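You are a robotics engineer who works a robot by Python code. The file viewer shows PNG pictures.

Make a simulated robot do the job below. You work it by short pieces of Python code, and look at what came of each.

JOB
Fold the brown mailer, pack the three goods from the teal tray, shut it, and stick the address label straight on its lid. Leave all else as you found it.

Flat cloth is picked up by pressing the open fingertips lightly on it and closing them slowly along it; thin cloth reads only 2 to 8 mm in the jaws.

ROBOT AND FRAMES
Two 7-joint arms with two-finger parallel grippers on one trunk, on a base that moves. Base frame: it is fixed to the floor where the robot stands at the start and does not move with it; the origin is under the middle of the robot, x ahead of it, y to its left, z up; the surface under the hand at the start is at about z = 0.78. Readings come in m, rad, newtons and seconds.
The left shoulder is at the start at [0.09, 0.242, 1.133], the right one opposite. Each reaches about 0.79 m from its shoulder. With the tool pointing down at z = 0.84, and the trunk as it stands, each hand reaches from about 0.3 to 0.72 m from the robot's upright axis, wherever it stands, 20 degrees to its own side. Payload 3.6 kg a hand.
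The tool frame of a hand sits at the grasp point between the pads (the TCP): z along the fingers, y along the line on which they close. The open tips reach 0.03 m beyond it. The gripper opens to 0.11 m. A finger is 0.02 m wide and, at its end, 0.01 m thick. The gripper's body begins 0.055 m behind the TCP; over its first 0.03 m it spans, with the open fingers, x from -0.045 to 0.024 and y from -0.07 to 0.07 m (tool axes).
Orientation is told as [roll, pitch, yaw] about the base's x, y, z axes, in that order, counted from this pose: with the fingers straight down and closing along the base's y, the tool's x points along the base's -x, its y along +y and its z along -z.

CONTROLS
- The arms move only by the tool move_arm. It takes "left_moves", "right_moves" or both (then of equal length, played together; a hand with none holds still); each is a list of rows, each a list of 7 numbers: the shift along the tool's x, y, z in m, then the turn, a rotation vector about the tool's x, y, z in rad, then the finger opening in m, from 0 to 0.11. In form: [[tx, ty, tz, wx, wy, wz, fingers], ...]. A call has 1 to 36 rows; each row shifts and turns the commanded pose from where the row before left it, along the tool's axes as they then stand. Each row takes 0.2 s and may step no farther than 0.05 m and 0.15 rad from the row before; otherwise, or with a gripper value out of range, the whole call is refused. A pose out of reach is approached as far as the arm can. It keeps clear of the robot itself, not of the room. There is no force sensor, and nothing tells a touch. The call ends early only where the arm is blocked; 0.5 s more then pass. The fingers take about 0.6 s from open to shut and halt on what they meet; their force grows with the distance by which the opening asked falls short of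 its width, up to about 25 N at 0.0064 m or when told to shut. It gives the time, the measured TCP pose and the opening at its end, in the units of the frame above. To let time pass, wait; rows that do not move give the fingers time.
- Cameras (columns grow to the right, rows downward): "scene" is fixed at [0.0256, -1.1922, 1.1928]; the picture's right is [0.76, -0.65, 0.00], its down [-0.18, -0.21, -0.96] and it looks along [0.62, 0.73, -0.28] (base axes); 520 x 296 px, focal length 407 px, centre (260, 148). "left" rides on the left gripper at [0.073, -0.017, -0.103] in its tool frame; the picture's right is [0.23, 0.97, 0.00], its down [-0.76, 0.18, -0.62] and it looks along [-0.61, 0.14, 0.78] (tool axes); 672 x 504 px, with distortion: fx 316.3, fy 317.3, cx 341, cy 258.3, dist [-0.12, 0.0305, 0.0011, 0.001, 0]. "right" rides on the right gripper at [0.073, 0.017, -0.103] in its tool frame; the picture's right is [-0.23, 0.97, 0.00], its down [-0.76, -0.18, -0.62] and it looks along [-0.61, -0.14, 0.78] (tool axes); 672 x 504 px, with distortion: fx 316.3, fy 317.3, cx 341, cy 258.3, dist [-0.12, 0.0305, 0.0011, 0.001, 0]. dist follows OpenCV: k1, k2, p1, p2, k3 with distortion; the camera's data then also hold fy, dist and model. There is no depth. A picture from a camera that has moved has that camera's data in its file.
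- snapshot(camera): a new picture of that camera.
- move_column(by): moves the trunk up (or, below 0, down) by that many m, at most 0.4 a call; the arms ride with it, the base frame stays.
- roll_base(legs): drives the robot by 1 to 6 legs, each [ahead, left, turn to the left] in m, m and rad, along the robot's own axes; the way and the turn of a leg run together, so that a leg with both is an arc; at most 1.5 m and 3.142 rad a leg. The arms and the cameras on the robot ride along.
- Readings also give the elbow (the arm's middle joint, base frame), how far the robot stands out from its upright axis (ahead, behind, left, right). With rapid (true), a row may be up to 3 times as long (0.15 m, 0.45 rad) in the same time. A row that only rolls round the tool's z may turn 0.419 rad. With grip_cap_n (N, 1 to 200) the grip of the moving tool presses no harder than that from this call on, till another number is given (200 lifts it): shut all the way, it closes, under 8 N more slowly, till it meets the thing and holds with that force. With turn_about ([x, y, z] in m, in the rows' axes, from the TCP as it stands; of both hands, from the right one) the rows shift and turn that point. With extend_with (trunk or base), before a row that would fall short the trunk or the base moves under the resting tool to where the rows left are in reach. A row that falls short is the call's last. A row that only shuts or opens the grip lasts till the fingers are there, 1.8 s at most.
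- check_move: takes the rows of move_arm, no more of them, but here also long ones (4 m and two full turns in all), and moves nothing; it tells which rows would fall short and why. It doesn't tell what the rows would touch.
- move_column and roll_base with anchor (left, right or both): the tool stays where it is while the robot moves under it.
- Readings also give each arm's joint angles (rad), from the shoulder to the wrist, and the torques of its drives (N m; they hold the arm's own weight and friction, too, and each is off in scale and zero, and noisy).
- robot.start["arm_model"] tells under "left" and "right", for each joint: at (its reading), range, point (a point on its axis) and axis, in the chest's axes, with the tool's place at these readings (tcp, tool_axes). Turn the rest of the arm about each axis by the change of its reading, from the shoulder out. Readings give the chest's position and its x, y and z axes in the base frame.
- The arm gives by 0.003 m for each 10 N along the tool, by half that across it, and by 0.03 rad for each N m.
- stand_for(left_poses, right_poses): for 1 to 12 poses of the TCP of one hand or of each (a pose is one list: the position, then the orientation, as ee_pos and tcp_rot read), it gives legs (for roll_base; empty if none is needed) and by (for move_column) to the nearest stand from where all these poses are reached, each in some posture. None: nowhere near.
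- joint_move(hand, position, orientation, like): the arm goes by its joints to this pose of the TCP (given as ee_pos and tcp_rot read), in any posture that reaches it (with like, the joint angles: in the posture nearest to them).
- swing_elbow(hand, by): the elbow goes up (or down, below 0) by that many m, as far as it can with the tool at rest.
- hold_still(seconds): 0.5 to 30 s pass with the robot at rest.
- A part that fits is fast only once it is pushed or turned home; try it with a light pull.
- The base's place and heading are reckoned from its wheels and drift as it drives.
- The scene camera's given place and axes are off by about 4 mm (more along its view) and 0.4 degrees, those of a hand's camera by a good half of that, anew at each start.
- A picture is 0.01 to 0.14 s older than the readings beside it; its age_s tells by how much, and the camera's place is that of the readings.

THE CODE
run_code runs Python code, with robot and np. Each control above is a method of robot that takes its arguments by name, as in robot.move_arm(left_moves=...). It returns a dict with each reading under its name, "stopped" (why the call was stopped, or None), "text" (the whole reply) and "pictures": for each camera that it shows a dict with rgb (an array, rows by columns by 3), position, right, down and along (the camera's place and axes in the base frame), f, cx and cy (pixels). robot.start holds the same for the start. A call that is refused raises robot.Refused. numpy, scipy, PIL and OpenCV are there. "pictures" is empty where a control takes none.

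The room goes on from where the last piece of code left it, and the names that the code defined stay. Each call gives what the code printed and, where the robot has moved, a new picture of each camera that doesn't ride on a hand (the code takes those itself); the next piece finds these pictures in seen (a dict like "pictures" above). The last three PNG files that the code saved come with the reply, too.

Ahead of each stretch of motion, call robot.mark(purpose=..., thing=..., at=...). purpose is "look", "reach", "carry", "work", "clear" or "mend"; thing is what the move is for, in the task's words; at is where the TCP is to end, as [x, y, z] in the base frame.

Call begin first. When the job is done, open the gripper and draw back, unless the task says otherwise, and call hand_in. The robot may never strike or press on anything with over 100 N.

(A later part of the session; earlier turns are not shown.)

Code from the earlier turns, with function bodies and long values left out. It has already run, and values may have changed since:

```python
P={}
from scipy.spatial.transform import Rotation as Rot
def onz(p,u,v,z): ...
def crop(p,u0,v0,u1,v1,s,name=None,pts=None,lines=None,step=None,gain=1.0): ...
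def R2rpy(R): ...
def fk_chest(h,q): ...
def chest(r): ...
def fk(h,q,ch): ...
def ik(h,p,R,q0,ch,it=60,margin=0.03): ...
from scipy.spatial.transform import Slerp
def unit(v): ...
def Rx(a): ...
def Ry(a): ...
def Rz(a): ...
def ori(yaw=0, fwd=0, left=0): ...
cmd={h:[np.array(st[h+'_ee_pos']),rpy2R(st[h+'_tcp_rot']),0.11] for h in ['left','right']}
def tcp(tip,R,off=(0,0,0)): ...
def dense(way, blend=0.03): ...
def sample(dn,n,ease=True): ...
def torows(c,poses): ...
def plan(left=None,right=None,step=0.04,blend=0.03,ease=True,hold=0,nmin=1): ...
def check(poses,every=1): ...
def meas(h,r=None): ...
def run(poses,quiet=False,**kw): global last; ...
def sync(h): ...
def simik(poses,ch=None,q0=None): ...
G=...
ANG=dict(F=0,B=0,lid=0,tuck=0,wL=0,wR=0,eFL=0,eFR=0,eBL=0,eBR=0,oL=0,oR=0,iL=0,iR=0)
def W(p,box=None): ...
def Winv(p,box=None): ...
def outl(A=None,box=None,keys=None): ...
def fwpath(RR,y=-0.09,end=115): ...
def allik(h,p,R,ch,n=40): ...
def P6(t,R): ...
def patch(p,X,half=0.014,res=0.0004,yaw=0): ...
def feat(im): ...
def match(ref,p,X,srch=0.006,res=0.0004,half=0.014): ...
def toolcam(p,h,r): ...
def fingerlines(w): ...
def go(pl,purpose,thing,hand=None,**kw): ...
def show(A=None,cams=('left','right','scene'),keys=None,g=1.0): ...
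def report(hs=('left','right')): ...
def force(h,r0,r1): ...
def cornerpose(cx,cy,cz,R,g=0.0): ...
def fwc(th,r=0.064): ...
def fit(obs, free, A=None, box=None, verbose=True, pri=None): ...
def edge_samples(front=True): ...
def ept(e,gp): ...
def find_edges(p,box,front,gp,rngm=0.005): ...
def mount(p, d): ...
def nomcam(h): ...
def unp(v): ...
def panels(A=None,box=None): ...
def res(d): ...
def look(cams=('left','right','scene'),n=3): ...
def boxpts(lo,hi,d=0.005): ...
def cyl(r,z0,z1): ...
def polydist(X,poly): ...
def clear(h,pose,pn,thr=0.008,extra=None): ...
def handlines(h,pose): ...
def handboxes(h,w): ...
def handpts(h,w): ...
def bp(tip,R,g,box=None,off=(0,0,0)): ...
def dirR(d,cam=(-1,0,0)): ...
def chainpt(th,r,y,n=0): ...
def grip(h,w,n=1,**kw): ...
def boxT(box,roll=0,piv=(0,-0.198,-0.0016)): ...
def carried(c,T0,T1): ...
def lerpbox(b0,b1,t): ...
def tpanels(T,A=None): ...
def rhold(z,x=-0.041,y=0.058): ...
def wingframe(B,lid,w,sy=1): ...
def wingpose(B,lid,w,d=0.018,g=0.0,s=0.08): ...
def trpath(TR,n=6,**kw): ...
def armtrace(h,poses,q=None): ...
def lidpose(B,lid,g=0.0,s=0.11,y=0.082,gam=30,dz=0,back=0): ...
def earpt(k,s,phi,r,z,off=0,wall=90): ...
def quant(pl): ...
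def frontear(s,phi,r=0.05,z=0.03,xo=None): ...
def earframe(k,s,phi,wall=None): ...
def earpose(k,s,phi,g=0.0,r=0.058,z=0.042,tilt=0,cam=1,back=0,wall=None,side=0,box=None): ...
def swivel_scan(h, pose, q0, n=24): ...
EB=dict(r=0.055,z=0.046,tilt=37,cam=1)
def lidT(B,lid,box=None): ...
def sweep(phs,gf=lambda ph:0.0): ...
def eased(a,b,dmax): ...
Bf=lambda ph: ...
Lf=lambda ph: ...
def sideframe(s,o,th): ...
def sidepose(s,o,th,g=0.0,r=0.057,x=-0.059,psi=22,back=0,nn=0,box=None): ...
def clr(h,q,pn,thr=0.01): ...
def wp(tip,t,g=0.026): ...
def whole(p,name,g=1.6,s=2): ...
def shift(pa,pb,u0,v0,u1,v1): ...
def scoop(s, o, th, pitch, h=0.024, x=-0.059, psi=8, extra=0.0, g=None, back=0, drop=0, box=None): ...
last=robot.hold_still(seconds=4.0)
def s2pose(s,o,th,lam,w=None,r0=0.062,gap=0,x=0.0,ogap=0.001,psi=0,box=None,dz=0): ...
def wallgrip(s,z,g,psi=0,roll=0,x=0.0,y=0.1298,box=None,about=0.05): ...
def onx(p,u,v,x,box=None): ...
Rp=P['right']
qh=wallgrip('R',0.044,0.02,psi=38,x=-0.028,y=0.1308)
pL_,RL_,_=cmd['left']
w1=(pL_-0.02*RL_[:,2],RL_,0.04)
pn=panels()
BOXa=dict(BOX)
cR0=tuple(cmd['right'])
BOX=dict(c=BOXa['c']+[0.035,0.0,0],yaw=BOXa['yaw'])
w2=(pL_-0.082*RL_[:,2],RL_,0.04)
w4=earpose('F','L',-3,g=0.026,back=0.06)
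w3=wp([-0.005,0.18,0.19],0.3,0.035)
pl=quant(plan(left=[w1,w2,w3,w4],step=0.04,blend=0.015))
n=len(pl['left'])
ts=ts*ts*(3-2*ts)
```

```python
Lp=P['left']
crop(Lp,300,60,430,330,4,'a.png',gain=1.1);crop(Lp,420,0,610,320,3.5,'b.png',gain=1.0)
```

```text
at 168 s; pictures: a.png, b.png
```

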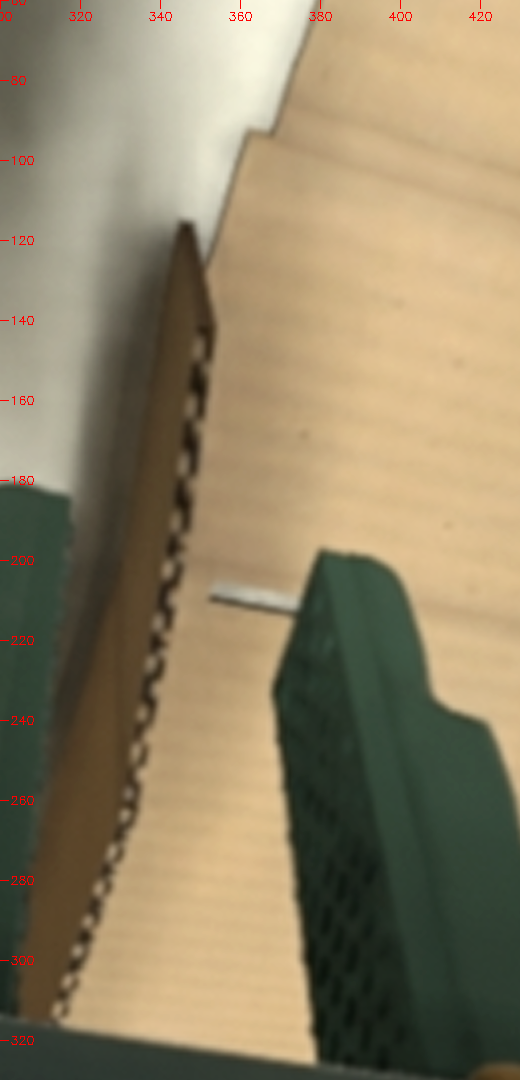

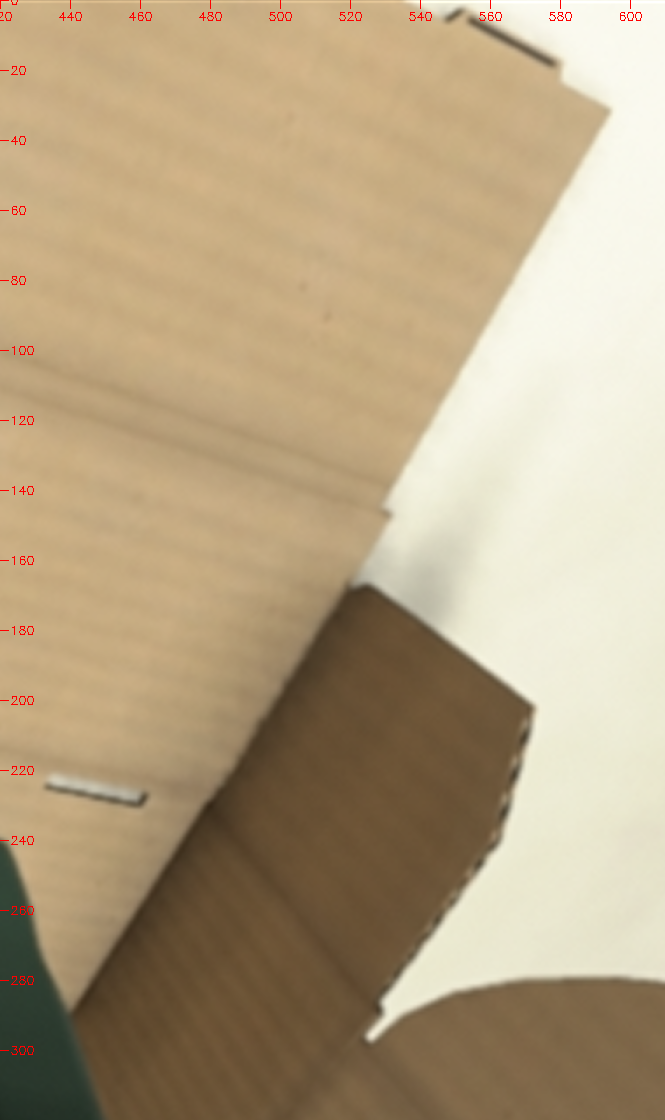

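```python
obs=[(Lp,('iL',2),594.5,31.3),(Lp,('oL',2),532,146.8),(Lp,('oL',1),362,92.7),(Lp,(0.0543,0.1268,0),460.5,230.3),(Lp,(0.0237,0.1268,0),432.5,225),(Lp,(-0.0543,0.1268,0),352.3,209.7),
(Lp,('eBL',3),572,202),(Lp,('eBL',2),525.5,167),(Lp,('eBL',5),528.5,286.5),(Lp,('eFL',2),346.5,116),(Lp,('eFL',3),351,142),(Lp,('eFL',5),333.5,256),(Lp,('F',2,1),315,312)]
a_,b_=fit(obs,['x','y','yaw','F','B','eFL','eBL'])
a2_,b2_=fit(obs,['x','y','z','yaw','F','B','eFL','eBL'])
for nm,(u,v) in dict(slot_in=(432.5,225),slot_out=(434,220.5),crease=(435.5,216.5),sp1=(470,127.5),sp2=(473,118.5),edge=(585,26)).items(): print(nm,Winv(onz(Lp,u,v,0.784),b_).round(4))
```

```text
c [ 0.4807 -0.3198  0.784 ] yaw -3.48 {'F': np.float64(85.1), 'B': np.float64(86.8), 'eFL': np.float64(-6.2), 'eBL': np.float64(2.2)} res [[2.3, -0.8], [-0.2, 0.4], [0.4, -0.1], [-0.2, -0.2], [0.2, -0.3], [0.0, -0.3], [0.9, 0.3], [-0.8, -0.9], [-0.9, 1.3], [-0.6, -2.0], [0.8, -0.3], [-1.7, 5.0], [0.1, 0.0]]
c [ 0.4823 -0.3206  0.7814] yaw -3.4 {'F': np.float64(84.7), 'B': np.float64(86.0), 'eFL': np.float64(-6.5), 'eBL': np.float64(1.4)} res [[0.0, 0.6], [-1.2, 0.3], [1.2, 0.8], [-0.3, -1.0], [0.2, -1.1], [0.9, -0.9], [1.0, -0.1], [-0.8, -0.9], [-0.7, -0.3], [-0.2, -1.6], [0.4, -0.3], [-1.1, 3.4], [0.2, 0.0]]
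slot_in [0.0237 0.1264 0.    ]
slot_out [0.0229 0.1312 0.    ]
crease [0.0223 0.1355 0.    ]
sp1 [0.0128 0.2155 0.    ]
sp2 [0.0116 0.2222 0.    ]
edge [0.0591 0.3016 0.    ]
at 168 s; pictures: none, as the robot has not moved
```

```python
BOXR=dict(BOX)
G.update(b=0.1355,ho=0.0805,sp=0.0065,hi=0.0796,be=0.1316)
BOX=dict(c=np.array([0.481,-0.3201,0.784]),yaw=-3.45);ANG.update(F=85,B=86.5,lid=-8,eFL=-6,eBL=2)
pl=plan(left=[earpose('F','L',-6,g=0.026,back=0.035),earpose('F','L',-6,g=0.022)],step=0.025,blend=0.01)
n=len(pl['left']);pR=cmd['right'][0]
pl['right']=[(pR-[0,0,0.003*min(1,(i+1)/2)],cmd['right'][1],0.0) for i in range(n)]
go(pl,'reach','front left ear of the mailer',hand='left')
robot.mark(purpose='work',thing='front left ear of the mailer',at=[float(x) for x in cmd['left'][0]])
grip('left',0.0);rL0=last
pl=dict(left=[earpose('F','L',ph,wall=np.interp(ph,[-6,50],[85,84])) for ph in eased(-6,75,8.3)])
go(pl,'work','front left ear of the mailer');report(('right',))
show(dict(eFL=75),cams=('left','scene'))
```

```text
3 rows: every row is in reach
t 169.2
left tip(box) [-0.0842  0.1852  0.0414] err mm [ 0.3 -4.3  0.9] rot [ 0.3  0.1 -0. ] w 0.0225 q [ 0.95  1.02 -1.02  2.39  1.82 -2.13  0.63] tau [11.7  5.8  0.9  3.3 -0.1 -0.  -0.1] elb [0.32 0.15 1.01]
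right tip(box) [-0.0329 -0.1341  0.0431] err mm [-1.6  1.9  2.2] rot [ 0.2  0.1 -0. ] w 0.0091 q [ 1.81  0.41 -2.12  2.22  1.04 -1.56  2.42] tau [10.9  0.9  4.1  1.3 -0.5 -0.1  0.2] elb [ 0.3  -0.7   1.13]
t 169.8
left tip(box) [-0.0831  0.1849  0.0418] err mm [ 1.3 -4.6  1.3] rot [ 0.3 -0.1 -0. ] w 0.0022 q [ 0.95  1.02 -1.02  2.39  1.82 -2.13  0.63] tau [11.2  5.2  0.6  3.1  0.  -0.  -0.1] elb [0.32 0.15 1.01]
12 rows: every row is in reach
t 172.5
left tip(box) [-0.022   0.1459  0.0488] err mm [ 1.7 -0.8  1.9] rot [-0.   0.2  0.2] w 0.0022 q [ 0.98  0.79 -0.93  2.15  1.88 -2.32 -0.78] tau [14.   2.4  1.2  3.  -0.3  0.1 -0. ] elb [0.36 0.1  0.98]
right tip(box) [-0.0326 -0.134   0.0431] err mm [-1.4  2.1  2.1] rot [ 0.1 -0.1 -0.4] w 0.0091 q [ 1.81  0.4  -2.12  2.22  1.04 -1.57  2.43] tau [11.3  0.9  4.   1.2 -0.1  0.1 -0.1] elb [ 0.3  -0.7   1.13]
at 173 s; pictures: scene, a.png, c.png
```

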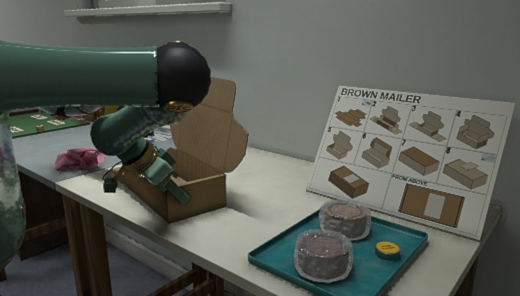

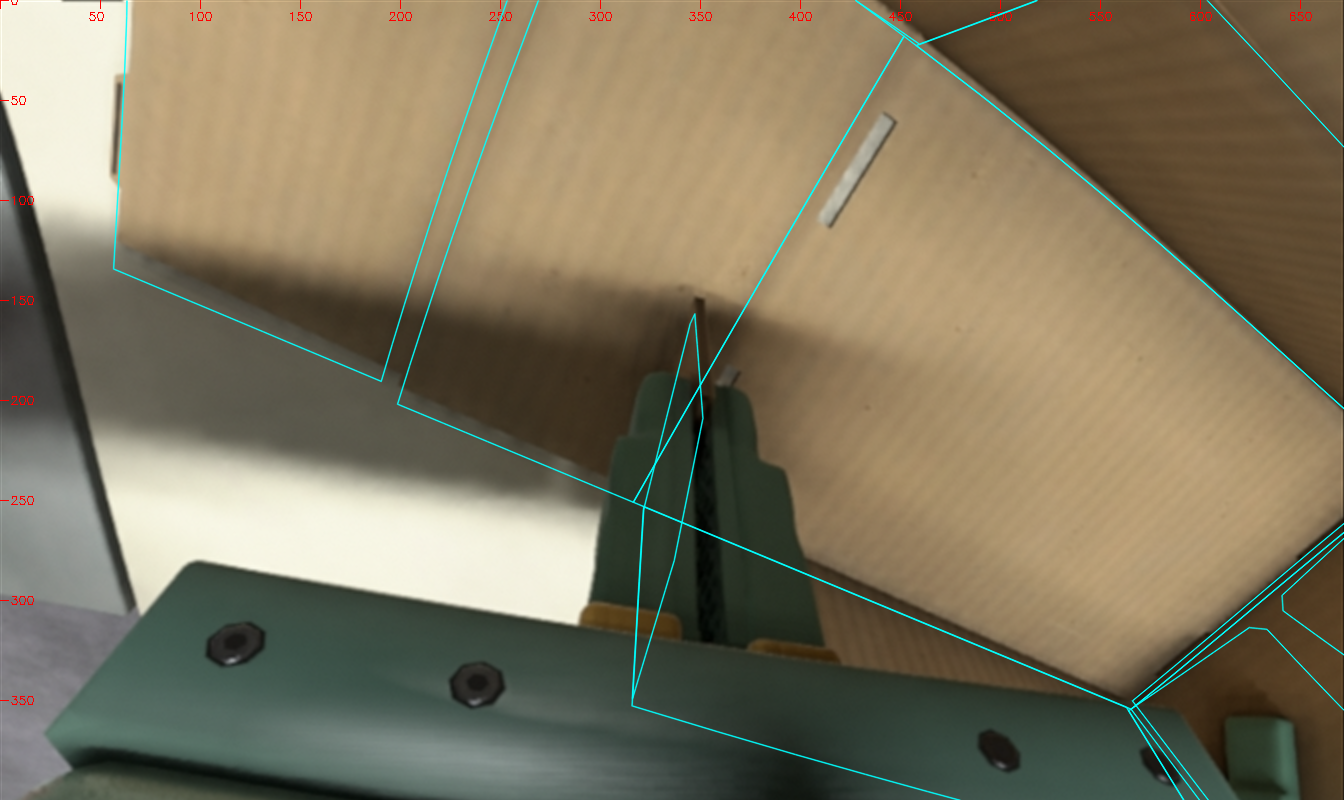

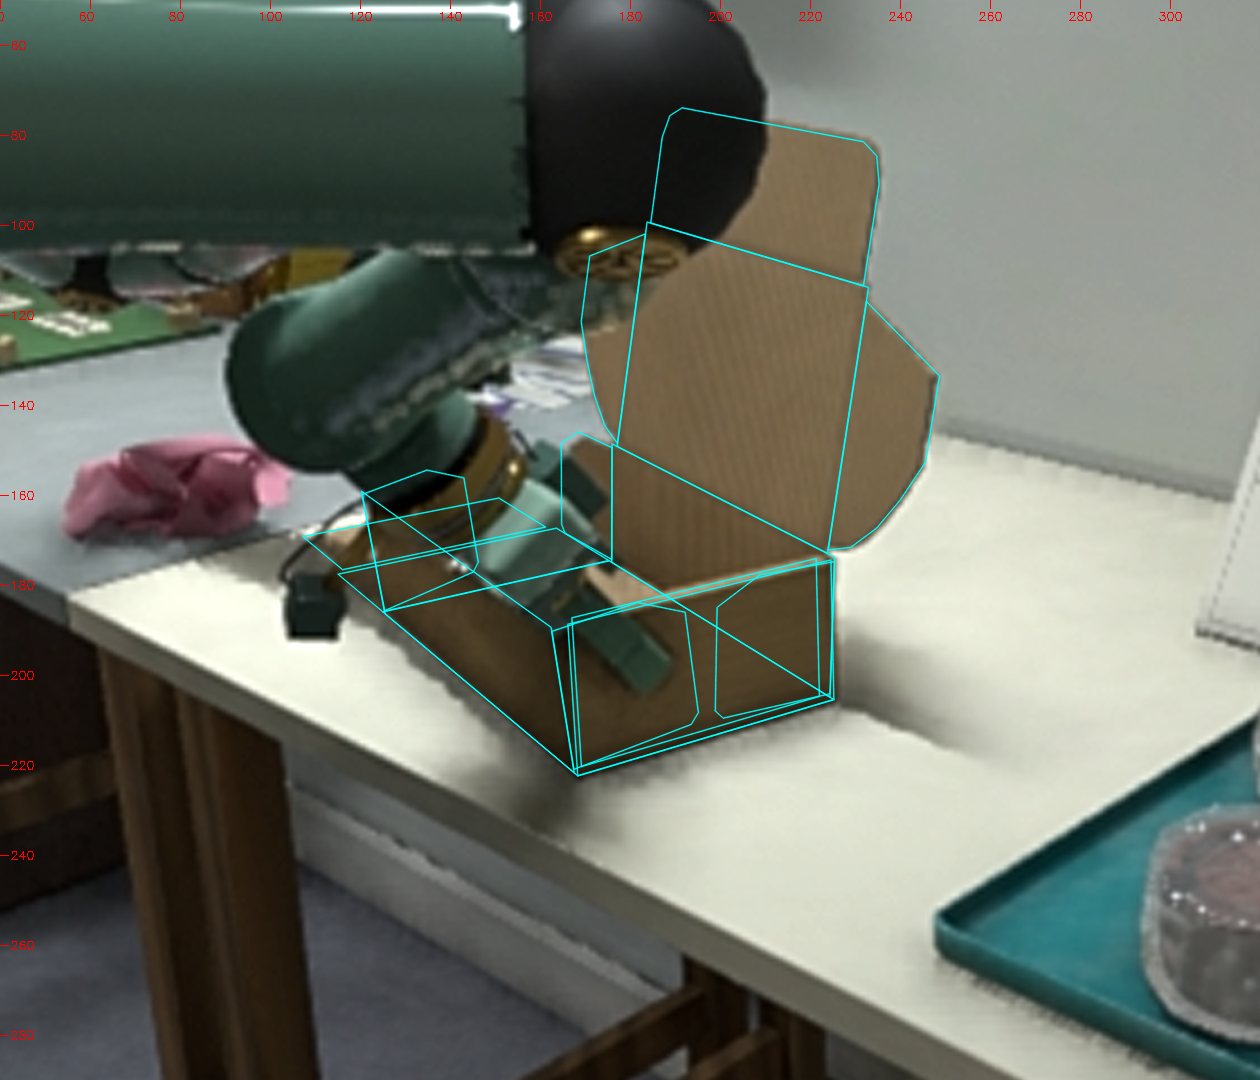

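```python
pl=dict(left=[earpose('F','L',ph,r=np.interp(ph,[75,95],[0.058,0.054]),z=0.043,wall=84) for ph in eased(75,153,8.3)])
go(pl,'work','front left ear of the mailer');report(('right',))
show(dict(eFL=153,F=84),cams=('left',))
```

```text
11 rows: every row is in reach
t 175.2
left tip(box) [-0.0532  0.0819  0.0446] err mm [ 1.9 -1.6  0. ] rot [-0.1  0.1  0. ] w 0.0022 q [ 1.02  0.61 -1.04  2.17  1.93 -2.46 -1.85] tau [14.7  0.6  0.3  3.9  0.   0.1 -0.1] elb [0.37 0.04 0.96]
right tip(box) [-0.0326 -0.1342  0.0431] err mm [-1.4  1.7  2.1] rot [ 0.2 -0.1  0.3] w 0.0091 q [ 1.81  0.41 -2.12  2.22  1.04 -1.56  2.42] tau [11.1 -0.1  4.3  1.5 -0.2  0.1  0.2] elb [ 0.3  -0.7   1.13]
at 175 s; pictures: scene, a.png
```

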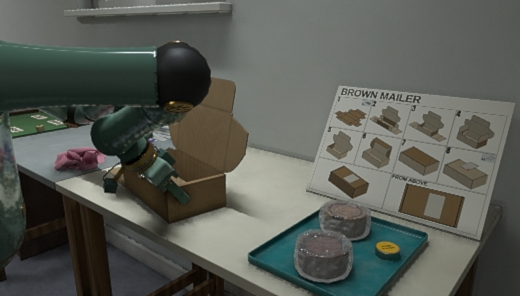

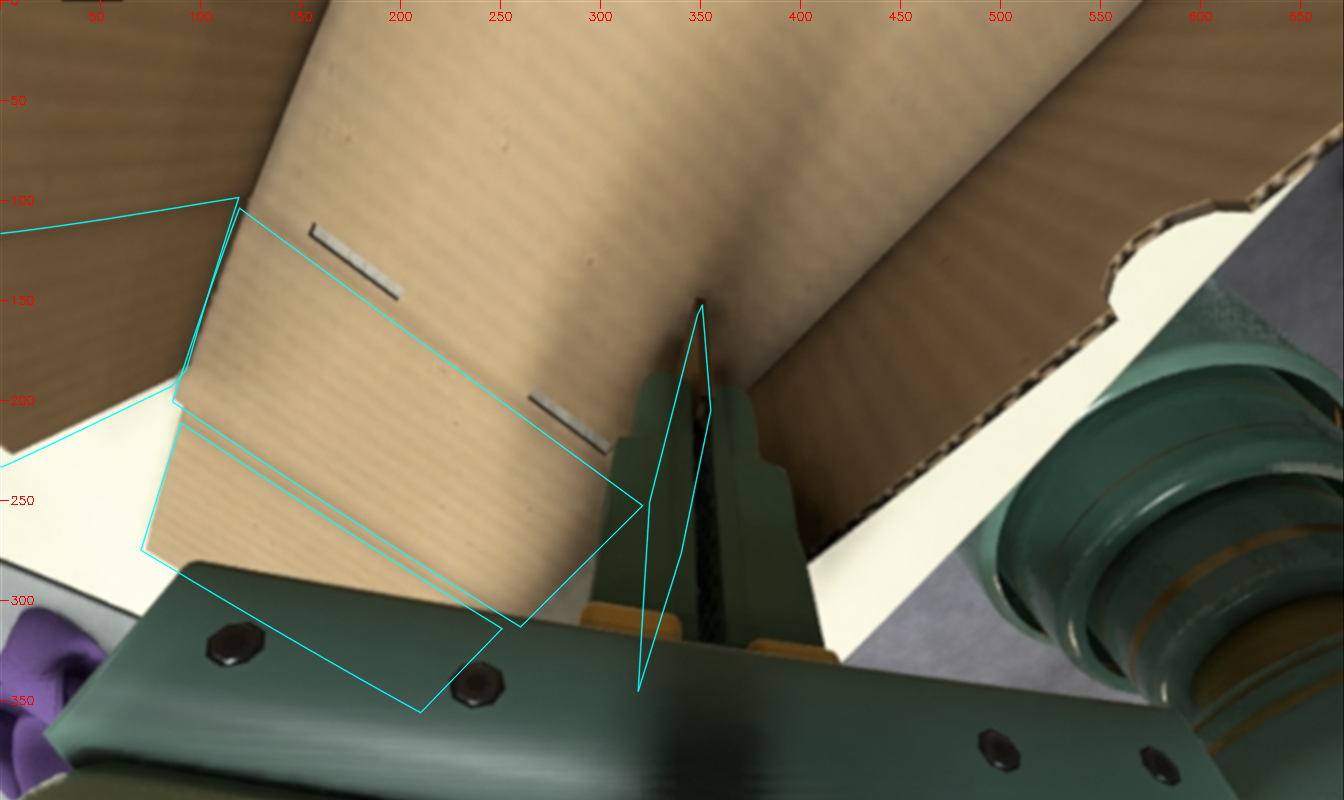

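```python
last=robot.hold_still(seconds=4.5)
pl=quant(dict(left=[earpose('F','L',ph,r=0.054,z=0.043,wall=84,g=float(np.interp(ph,[88,112],[0.032,0.0]))) for ph in eased(153,88,8.3)]))
go(pl,'clear','front left ear of the mailer')
ANG.update(F=84,eFL=86)
w0=earpose('F','L',87,g=0.032,r=0.054,back=0.048)
w1=earpose('B','L',2,g=0.028,back=0.066,**EB)
wm=bp([0.012,0.222,0.105],Slerp([0,1],Rot.from_matrix([Rz(-BOX['yaw'])@w0[1],Rz(-BOX['yaw'])@w1[1]]))(0.7).as_matrix(),0.028)
w2=earpose('B','L',2,g=0.028,back=0.04,**EB)
pl=quant(plan(left=[w0,wm,w1,w2],step=0.04,blend=0.02))
pn=panels()
print([clr('left',q,pn,0.010) for q in pl['left']])
armtrace('left',pl['left'][::4]+[earpose('B','L',ph,**EB) for ph in (2,30,60,90,120,140,153)])
check(dict(left=pl['left'][::2]+[earpose('B','L',ph,**EB) for ph in list(range(2,150,12))+[153]]))
```

```text
10 rows: every row is in reach
t 182.1
left tip(box) [-0.0248  0.1322  0.0484] err mm [ 0.9 -1.4  0.8] rot [ 0.2 -0.1  0.1] w 0.0316 q [ 1.09  0.78 -1.06  2.15  1.87 -2.24 -0.98] tau [14.4  2.   1.4  2.6 -0.2 -0.  -0.2] elb [0.37 0.09 0.99]
[{}, {}, {}, {}, {}, {}, {}, {}, {}, {}, {}, {}, {}, {}, {}, {}, {}]
[ 1.15  0.8  -1.07  2.18  1.95 -2.27 -0.93] 0.0 elb [0.37 0.09 1.01] wr [ 0.44 -0.18  1.07]
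[ 1.17  0.94 -0.96  2.1   2.13 -2.13 -0.8 ] 0.0002 elb [0.36 0.13 1.03] wr [ 0.48 -0.13  1.1 ]
[ 1.09  1.08 -0.85  1.95  2.23 -1.93 -0.74] 0.0001 elb [0.33 0.16 1.04] wr [ 0.52 -0.05  1.09]
[ 1.03  1.12 -0.8   1.74  2.31 -1.76 -0.64] 0.0001 elb [0.32 0.17 1.05] wr [0.56 0.01 1.08]
[ 1.    1.03 -0.79  1.56  2.27 -1.62 -0.55] 0.0 elb [0.33 0.15 1.03] wr [0.58 0.02 1.04]
[ 0.96  0.97 -0.81  1.56  2.17 -1.54 -0.57] 0.0 elb [0.33 0.14 1.01] wr [ 0.58 -0.01  1.  ]
[ 0.81  1.15 -0.83  1.97  1.7  -1.13  0.05] 0.0 elb [0.29 0.18 1.03] wr [ 0.49 -0.03  1.01]
[ 0.78  1.09 -0.88  2.26  1.15 -1.36  1.09] 0.0 elb [0.3  0.17 1.01] wr [ 0.42 -0.09  1.01]
[ 0.83  0.76 -0.97  2.28  1.14 -2.12  1.99] 0.0001 elb [0.33 0.09 0.95] wr [ 0.39 -0.18  1.02]
[ 1.95  0.39 -2.19  2.03  1.6  -1.75  2.97] 0.0002 elb [ 0.45 -0.04  1.17] wr [ 0.41 -0.28  1.01]
[ 2.2  -0.03 -2.54  1.76  2.   -1.32  2.97] 0.003 elb [ 0.42 -0.16  1.24] wr [ 0.45 -0.33  1.01]
[ 2.14 -0.07 -2.54  1.54  2.24 -1.43  2.97] 0.0072 elb [ 0.42 -0.17  1.22] wr [ 0.49 -0.36  1.01]
23 rows: every row is in reach
at 182 s; pictures: scene
```

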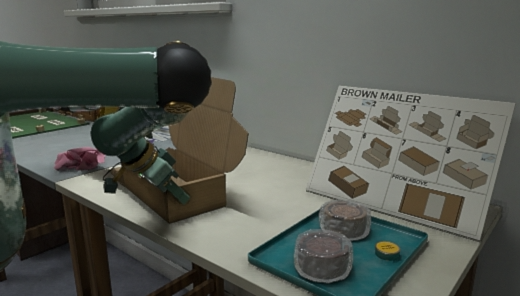

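```python
def turned(box,dyaw,piv,shift=(0,0,0)):
    pw=W(piv,box);return dict(c=pw+Rz(dyaw)@(box['c']-pw)+np.array(shift),yaw=box['yaw']+dyaw)
for dy in (0,-8,-14):
    bx=turned(BOX,dy,[0,0,0])
    qq=np.array([1.95,0.39,-2.19,2.03,1.6,-1.75,2.9])
    for ph in (120,140,153):
        q=earpose('B','L',ph,box=bx,**EB);qq,e=ik('left',q[0],q[1],qq,chest(last));sol=swivel_scan('left',q,qq,30)
        el=[fk('left',s_,chest(last))[2][3][2] for s_ in sol]
        print(dy,ph,round(e,4),(round(min(el),2),round(max(el),2),'j7 min',round(min(s_[6] for s_ in sol),2)) if sol else None)
    cR=carried(tuple(cmd['right']),boxT(BOX),boxT(bx));armtrace('right',[cR])
```

```text
0 120 0.0002 (np.float64(1.17), np.float64(1.25), 'j7 min', np.float64(2.96))
0 140 0.003 None
0 153 0.0072 None
[ 1.81  0.41 -2.12  2.22  1.03 -1.56  2.42] 0.0 elb [ 0.3  -0.7   1.13] wr [ 0.31 -0.45  1.  ]
-8 120 0.0 (np.float64(0.84), np.float64(1.25), 'j7 min', np.float64(1.69))
-8 140 0.0001 (np.float64(1.21), np.float64(1.24), 'j7 min', np.float64(2.91))
-8 153 0.0 (np.float64(1.22), np.float64(1.23), 'j7 min', np.float64(2.94))
[ 1.79  0.33 -2.1   2.24  1.17 -1.76  2.67] 0.0 elb [ 0.31 -0.68  1.12] wr [ 0.29 -0.42  1.  ]
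-14 120 0.0001 (np.float64(0.84), np.float64(1.24), 'j7 min', np.float64(1.39))
-14 140 0.0 (np.float64(1.11), np.float64(1.24), 'j7 min', np.float64(2.85))
-14 153 0.0002 (np.float64(1.2), np.float64(1.23), 'j7 min', np.float64(2.88))
[ 1.77  0.25 -2.09  2.23  1.3  -1.9   2.86] 0.0 elb [ 0.32 -0.66  1.12] wr [ 0.28 -0.4   1.  ]
at 182 s; pictures: none, as the robot has not moved
```

```python
for EBx in (dict(r=0.055,z=0.046,tilt=37,cam=1),dict(r=0.062,z=0.034,tilt=28,cam=1)):
  print(EBx,clr('left',earpose('B','L',2,g=0.003,**EBx),{k:v for k,v in panels().items() if k=='wL'},0.03))
  for dy,sh in ((-8,(0,0,0)),(-14,(0,0,0)),(-14,(0.02,-0.03,0)),(-20,(0,0,0))):
    bx=turned(BOX,dy,[-0.03,-0.13,0],sh);out=[]
    qq=np.array([1.95,0.39,-2.19,2.03,1.6,-1.75,2.9])
    for ph in (125,140,153):
        q=earpose('B','L',ph,box=bx,**EBx);qq,e=ik('left',q[0],q[1],qq,chest(last));sol=swivel_scan('left',q,qq,30)
        el=[float(fk('left',s_,chest(last))[2][3][2]) for s_ in sol]
        out.append((round(min(el),2),round(max(el),2),round(float(min(s_[6] for s_ in sol)),2)) if sol else None)
    cR=carried(tuple(cmd['right']),boxT(BOX),boxT(bx));qr,e=ik('right',cR[0],cR[1],np.array(last['right_joint angles']),chest(last))
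    q0_=earpose('B','L',2,box=bx,back=0.06,**EBx);ql,e0=ik('left',q0_[0],q0_[1],np.array([0.96,0.97,-0.81,1.56,2.17,-1.54,-0.57]),chest(last))
    print('  ',dy,sh,out,'R',qr.round(2),'L0',ql.round(2),round(e0,4))
```

```text
{'r': 0.055, 'z': 0.046, 'tilt': 37, 'cam': 1} {'body-wL': 9}
   -8 (0, 0, 0) [(0.85, 1.24, 1.75), (1.16, 1.23, 2.85), (1.19, 1.22, 2.88)] R [ 1.79  0.35 -2.1   2.19  1.15 -1.69  2.59] L0 [ 1.21  0.84 -0.86  1.21  2.37 -1.89 -0.64] 0.0
   -14 (0, 0, 0) [(0.86, 1.24, 1.39), (0.88, 1.23, 1.84), (1.12, 1.21, 2.77)] R [ 1.79  0.31 -2.08  2.16  1.25 -1.78  2.72] L0 [ 1.35  0.64 -0.89  0.86  2.38 -2.05 -0.77] 0.0
   -14 (0.02, -0.03, 0) [(0.87, 1.23, 1.3), (0.9, 1.22, 1.69), (0.92, 1.19, 2.09)] R [ 1.81  0.4  -2.1   2.13  1.18 -1.67  2.58] L0 [ 1.43  0.5  -0.9   0.65  2.33 -2.05 -0.83] 0.0
   -20 (0, 0, 0) [(0.86, 1.24, 1.12), (0.88, 1.23, 1.53), (0.91, 1.21, 1.86)] R [ 1.78  0.26 -2.07  2.12  1.34 -1.86  2.84] L0 [ 1.5   0.31 -0.45  0.3   1.93 -2.26 -0.99] 0.007
{'r': 0.062, 'z': 0.034, 'tilt': 28, 'cam': 1} {'body-wL': 7, 'wrist-wL': 28}
   -8 (0, 0, 0) [(0.91, 1.24, 2.59), (1.01, 1.24, 2.68), (1.14, 1.22, 2.75)] R [ 1.79  0.35 -2.1   2.19  1.15 -1.69  2.59] L0 [ 1.25  0.82 -0.92  1.27  2.26 -1.92 -0.54] 0.0
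   -14 (0, 0, 0) [(0.86, 1.24, 1.45), (0.91, 1.23, 2.54), (1.01, 1.21, 2.62)] R [ 1.79  0.31 -2.08  2.16  1.25 -1.78  2.72] L0 [ 1.37  0.64 -0.94  0.96  2.26 -2.03 -0.68] 0.0
   -14 (0.02, -0.03, 0) [(0.88, 1.23, 1.35), (0.9, 1.22, 1.76), (0.93, 1.19, 2.11)] R [ 1.81  0.4  -2.1   2.13  1.18 -1.67  2.58] L0 [ 1.43  0.5  -0.95  0.77  2.21 -2.03 -0.74] 0.0002
   -20 (0, 0, 0) [(0.87, 1.23, 1.18), (0.89, 1.22, 1.55), (0.91, 1.21, 1.9)] R [ 1.78  0.26 -2.07  2.12  1.34 -1.86  2.84] L0 [ 1.53  0.37 -0.95  0.43  2.2  -2.11 -0.97] 0.0001
at 182 s; pictures: none, as the robot has not moved
```

```python
EB=dict(r=0.057,z=0.046,tilt=35.5,cam=1)
BOXa=dict(BOX);cR0=tuple(cmd['right']);BOXb=turned(BOX,-10,[-0.03,-0.13,0])
w0=earpose('F','L',87,g=0.032,r=0.054,back=0.048)
w1=earpose('B','L',2,g=0.028,back=0.066,**EB)
wm=bp([0.012,0.222,0.105],Slerp([0,1],Rot.from_matrix([Rz(-BOX['yaw'])@w0[1],Rz(-BOX['yaw'])@w1[1]]))(0.7).as_matrix(),0.028)
w2=earpose('B','L',2,g=0.028,back=0.04,**EB)
pl=quant(plan(left=[w0,wm,w1,w2],step=0.034,blend=0.02))
n=len(pl['left']);ts=np.clip((np.arange(n)-2)/(n-6),0,1);ts=ts*ts*(3-2*ts)
bxs=[turned(BOXa,-10*t,[-0.03,-0.13,0]) for t in ts]
pn=panels();print([clr('left',q,pn,0.010) for q in pl['left']])
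pl['left']=[carried(q,boxT(BOXa),boxT(b)) for q,b in zip(pl['left'],bxs)]
pl['right']=[carried(cR0,boxT(BOXa),boxT(b)) for b in bxs]
rw=np.array(torows(cmd['left'],pl['left']));print(np.linalg.norm(rw[:,:3],axis=1).max(),np.linalg.norm(rw[:,3:6],axis=1).max())
if go(pl,'reach','back left ear of the mailer',hand='left'):
    BOXR=dict(c=BOXb['c']+(BOXR['c']-BOXa['c']),yaw=BOXb['yaw']);BOX=BOXb
    show(cams=('left','scene'))
```

```text
[{}, {}, {}, {}, {}, {}, {}, {}, {}, {}, {}, {}, {}, {}, {}, {}, {}, {}, {}]
0.027222795504618362 0.10824834501314122
19 rows: every row is in reach
t 186.3
left tip(box) [0.1344 0.1864 0.0796] err mm [-0.4 -1.7  1.9] rot [ 0.2  0.1 -0.1] w 0.028 q [ 1.25  0.76 -0.9   1.14  2.33 -1.89 -0.67] tau [19.4  5.   1.3  3.6  0.4  0.4 -0.2] elb [0.39 0.08 1.03]
right tip(box) [-0.0335 -0.1346  0.0428] err mm [-1.3  1.   1.8] rot [ 0.3 -0.2  0.3] w 0.0091 q [ 1.8   0.34 -2.09  2.19  1.19 -1.73  2.64] tau [11.6  0.6  4.8  0.7 -0.4 -0.1  0.2] elb [ 0.31 -0.68  1.13]
at 186 s; pictures: scene, a.png, c.png
```

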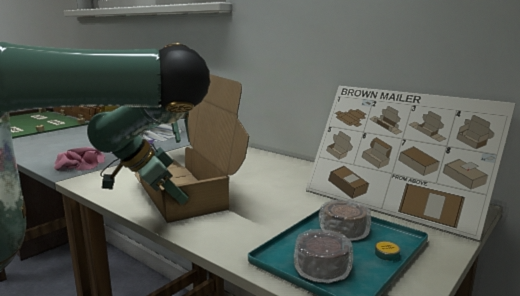

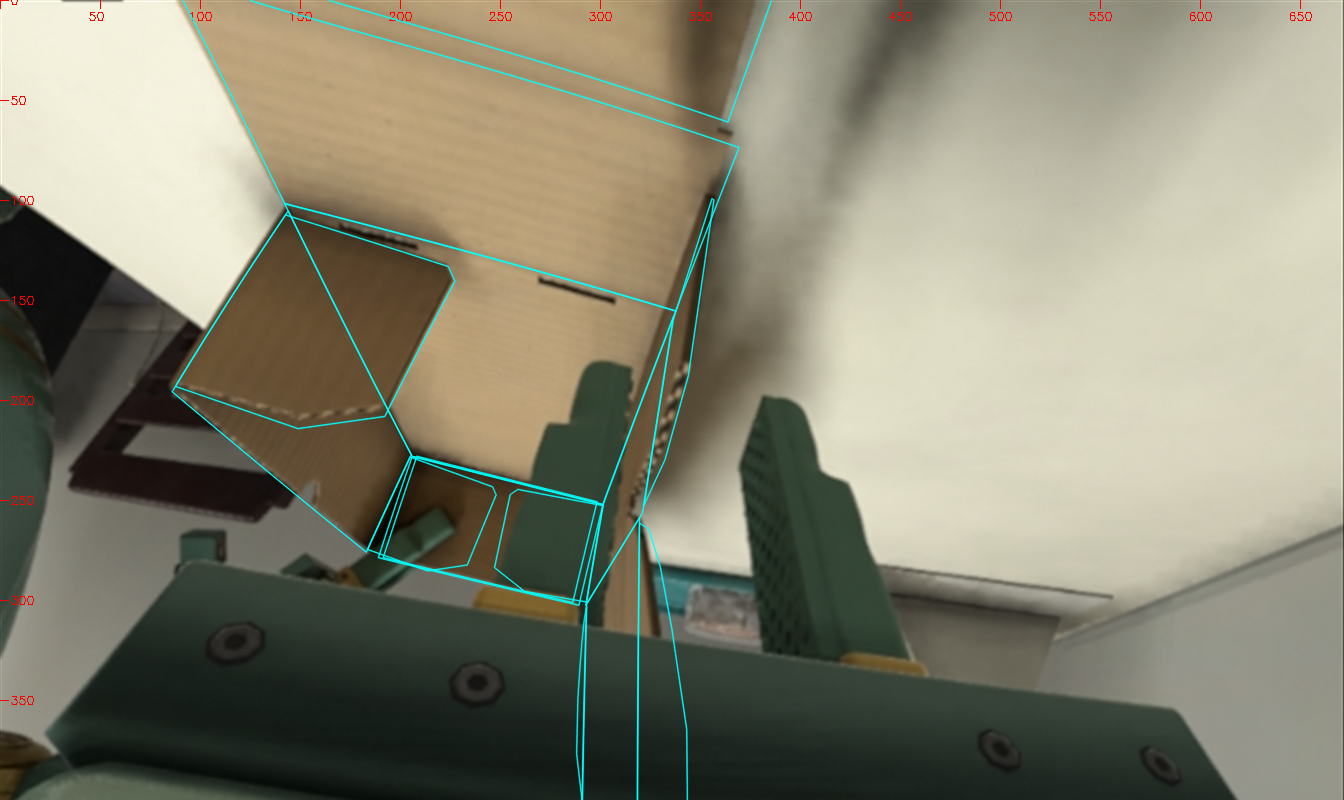

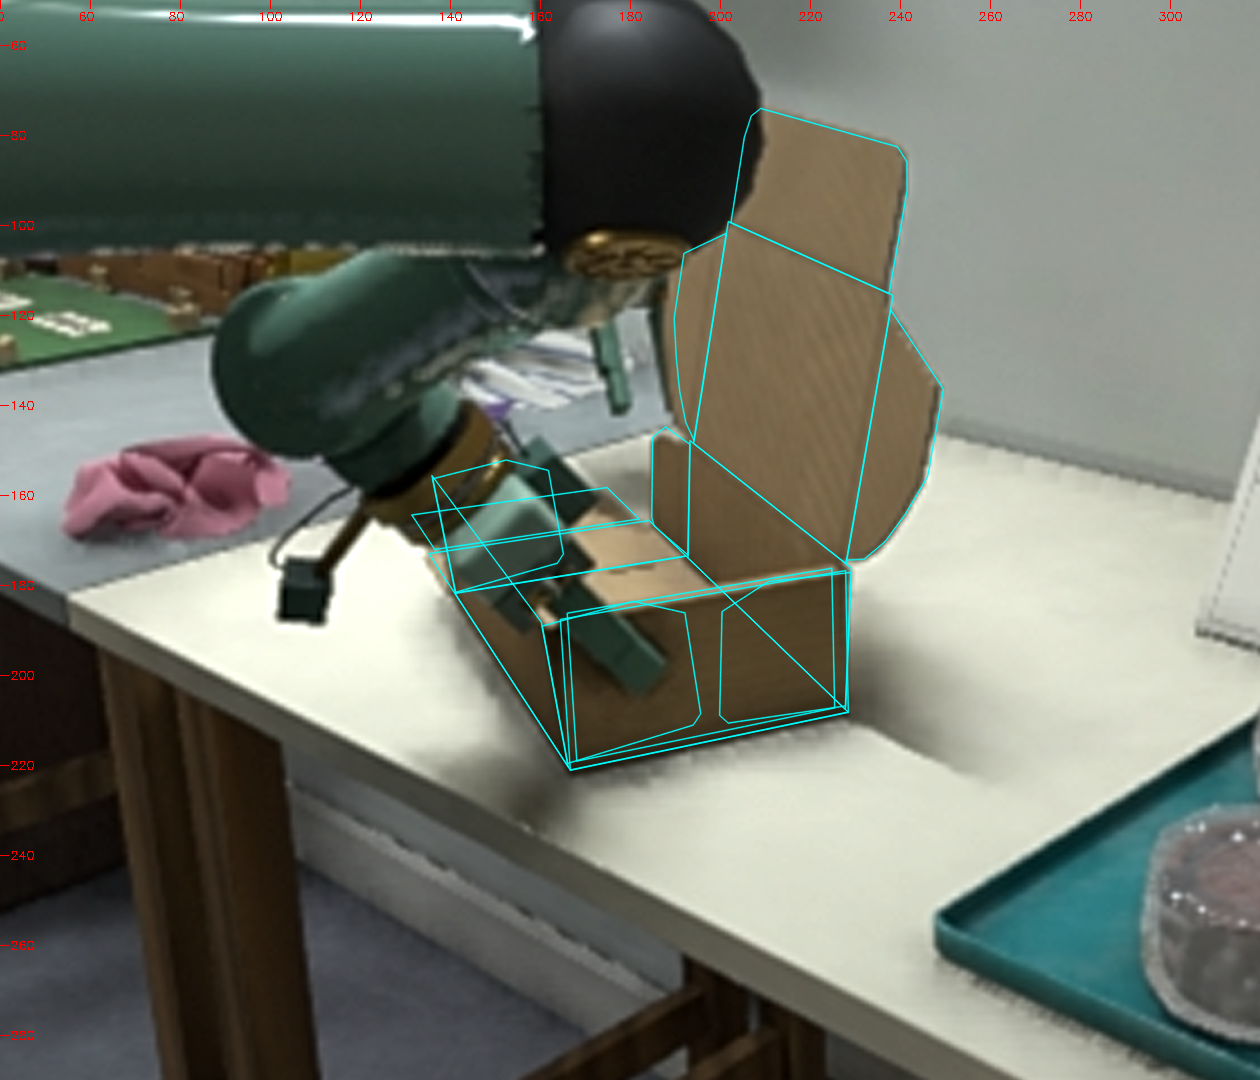

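```python
Lp=P['left']
crop(Lp,260,40,390,330,3.8,'a.png',gain=1.2);crop(Lp,70,80,280,300,5,'b.png',gain=1.4)
```

```text
at 186 s; pictures: a.png, b.png
```

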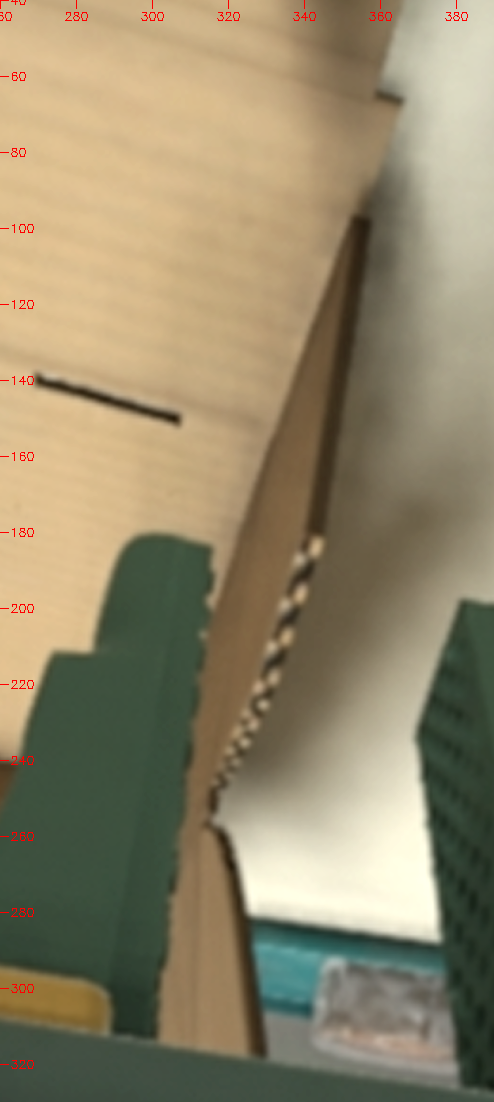

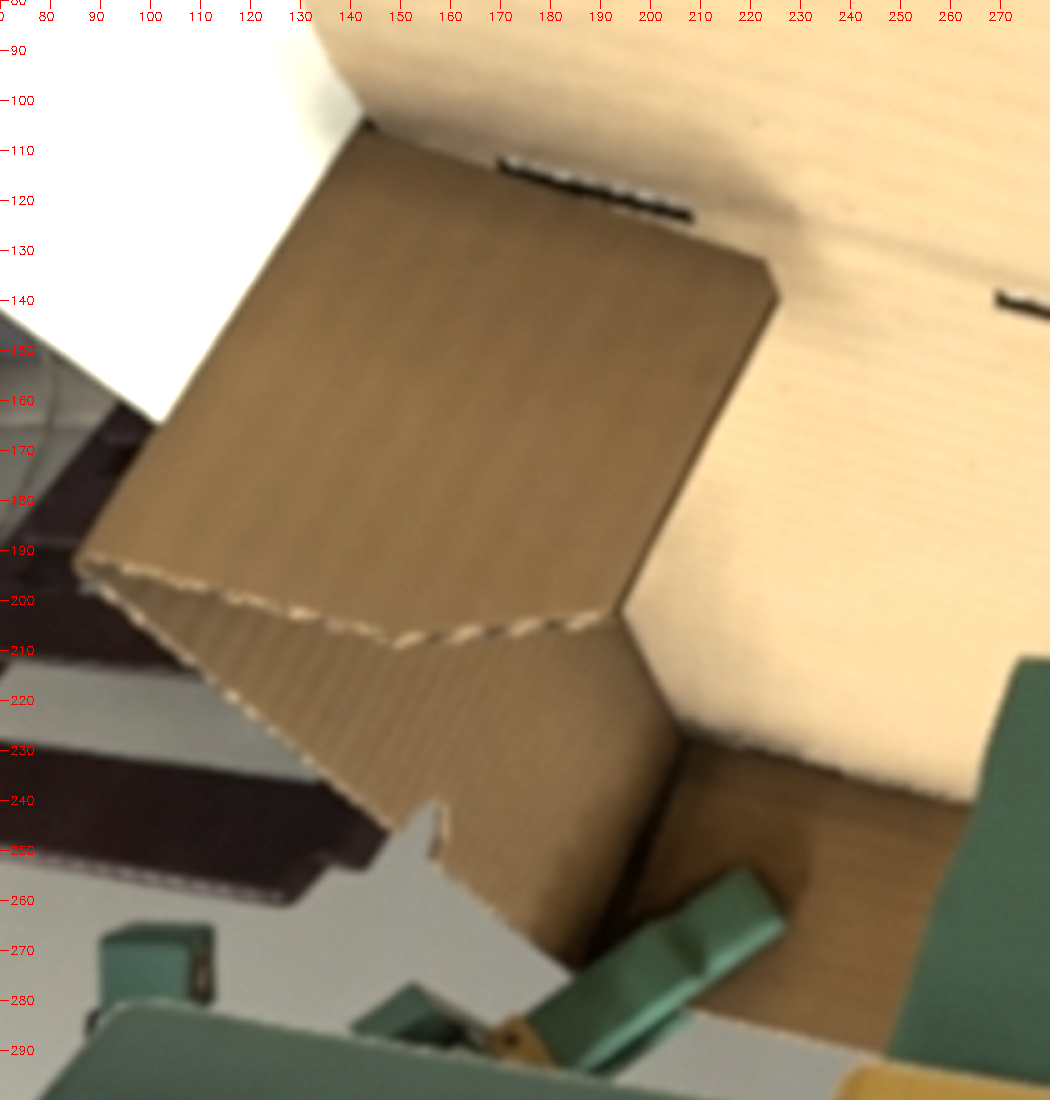

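```python
obs=[(Lp,('oL',2),366,67),(Lp,(0.0543,0.1268,0),307.3,152),(Lp,(0.0237,0.1268,0),269,141),(Lp,(-0.0237,0.1268,0),208.3,124.7),(Lp,(-0.0543,0.1268,0),169.5,114),
(Lp,('eBL',2),355,97),(Lp,('eBL',3),342.5,181.5),(Lp,('eBL',5),316,251),(Lp,('eFL',2),225.7,139.5),(Lp,('eFL',3),193.5,203),(Lp,('eFL',5),87,192.5),(Lp,(-0.0737,-0.127,0),207,226)]
a_,b_=fit(obs,['x','y','yaw','F','B','eFL','eBL'])
a2_,b2_=fit(obs,['x','y','z','yaw','F','B','eFL','eBL'])
```

```text
c [ 0.5026 -0.3266  0.784 ] yaw -12.74 {'F': np.float64(85.8), 'B': np.float64(87.7), 'eFL': np.float64(87.7), 'eBL': np.float64(0.2)} res [[-0.8, 0.5], [0.4, -0.7], [-0.0, -0.4], [-0.0, -0.2], [-0.3, 0.6], [1.4, -1.6], [-1.4, 2.0], [1.0, -0.8], [0.3, -2.0], [-0.1, 2.5], [0.0, 0.2], [-0.8, 0.2]]
c [ 0.5022 -0.3272  0.7835] yaw -12.78 {'F': np.float64(85.6), 'B': np.float64(87.6), 'eFL': np.float64(87.7), 'eBL': np.float64(0.2)} res [[-1.2, 0.8], [0.3, -0.8], [-0.0, -0.5], [0.2, -0.3], [0.0, 0.5], [1.3, -1.4], [-1.2, 1.8], [1.1, -1.2], [0.3, -1.8], [-0.2, 2.4], [0.3, -0.3], [-0.8, -0.1]]
at 186 s; pictures: none, as the robot has not moved
```

```python
BOX=b_;ANG.update(F=85.8,B=87.7,eFL=87.5,eBL=0.2)
pl=plan(left=[earpose('B','L',0.2,g=0.02,**EB)],step=0.02)
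go(pl,'reach','back left ear of the mailer')
robot.mark(purpose='work',thing='back left ear of the mailer',at=[float(x) for x in cmd['left'][0]])
grip('left',0.0)
pm,Rm_=meas('left');o,up,u,m=earframe('B','L',0.2);dd=Winv(pm+0.03*Rm_[:,2])-o
print('actual r,z,side',dd@u,dd@up,dd@m)
EB2=dict(EB,r=float(dd@u),z=float(dd@up))
Bf=lambda ph:float(np.interp(ph,[0,60],[87.7,85.5]))
pl=dict(left=[earpose('B','L',ph,wall=Bf(ph),**EB2) for ph in eased(0.2,72,8.2)])
go(pl,'work','back left ear of the mailer');report(('right',))
show(dict(B=85.5,eBL=72),cams=('left','scene'))
```

```text
2 rows: every row is in reach
t 187.1
left tip(box) [0.0768 0.1871 0.0479] err mm [-0.2 -1.5  2.7] rot [ 0.1 -0.1  0. ] w 0.0202 q [ 1.17  0.73 -0.88  1.16  2.24 -1.8  -0.74] tau [20.2  4.4  0.9  3.3  0.4  0.2 -0.1] elb [0.38 0.08 1.01]
t 187.6
left tip(box) [0.0768 0.1871 0.0475] err mm [-0.1 -1.5  2.3] rot [ 0.1  0.1 -0.2] w 0.0021 q [ 1.18  0.73 -0.89  1.16  2.25 -1.8  -0.74] tau [20.5  4.2  1.   3.3  0.4  0.3 -0.1] elb [0.39 0.07 1.01]
actual r,z,side 0.05554100919786911 0.048314640520599056 -4.024159939088981e-05
11 rows: every row is in reach
t 190.3
left tip(box) [0.0263 0.1472 0.052 ] err mm [-0.2 -1.5  0.4] rot [ 0.  -0.2 -0.4] w 0.0022 q [ 0.95  0.93 -0.96  2.09  1.24 -1.5   1.12] tau [14.2  7.2  2.   1.7 -0.7 -0.1  0. ] elb [0.33 0.13 1.  ]
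right tip(box) [-0.0354 -0.1363  0.0437] err mm [-2.7  1.9  2.7] rot [ 0.2 -0.1 -0.3] w 0.0091 q [ 1.79  0.33 -2.09  2.18  1.19 -1.74  2.65] tau [11.5  0.4  3.8  1.6  0.3 -0.2 -0.2] elb [ 0.31 -0.68  1.13]
at 190 s; pictures: scene, a.png, c.png
```

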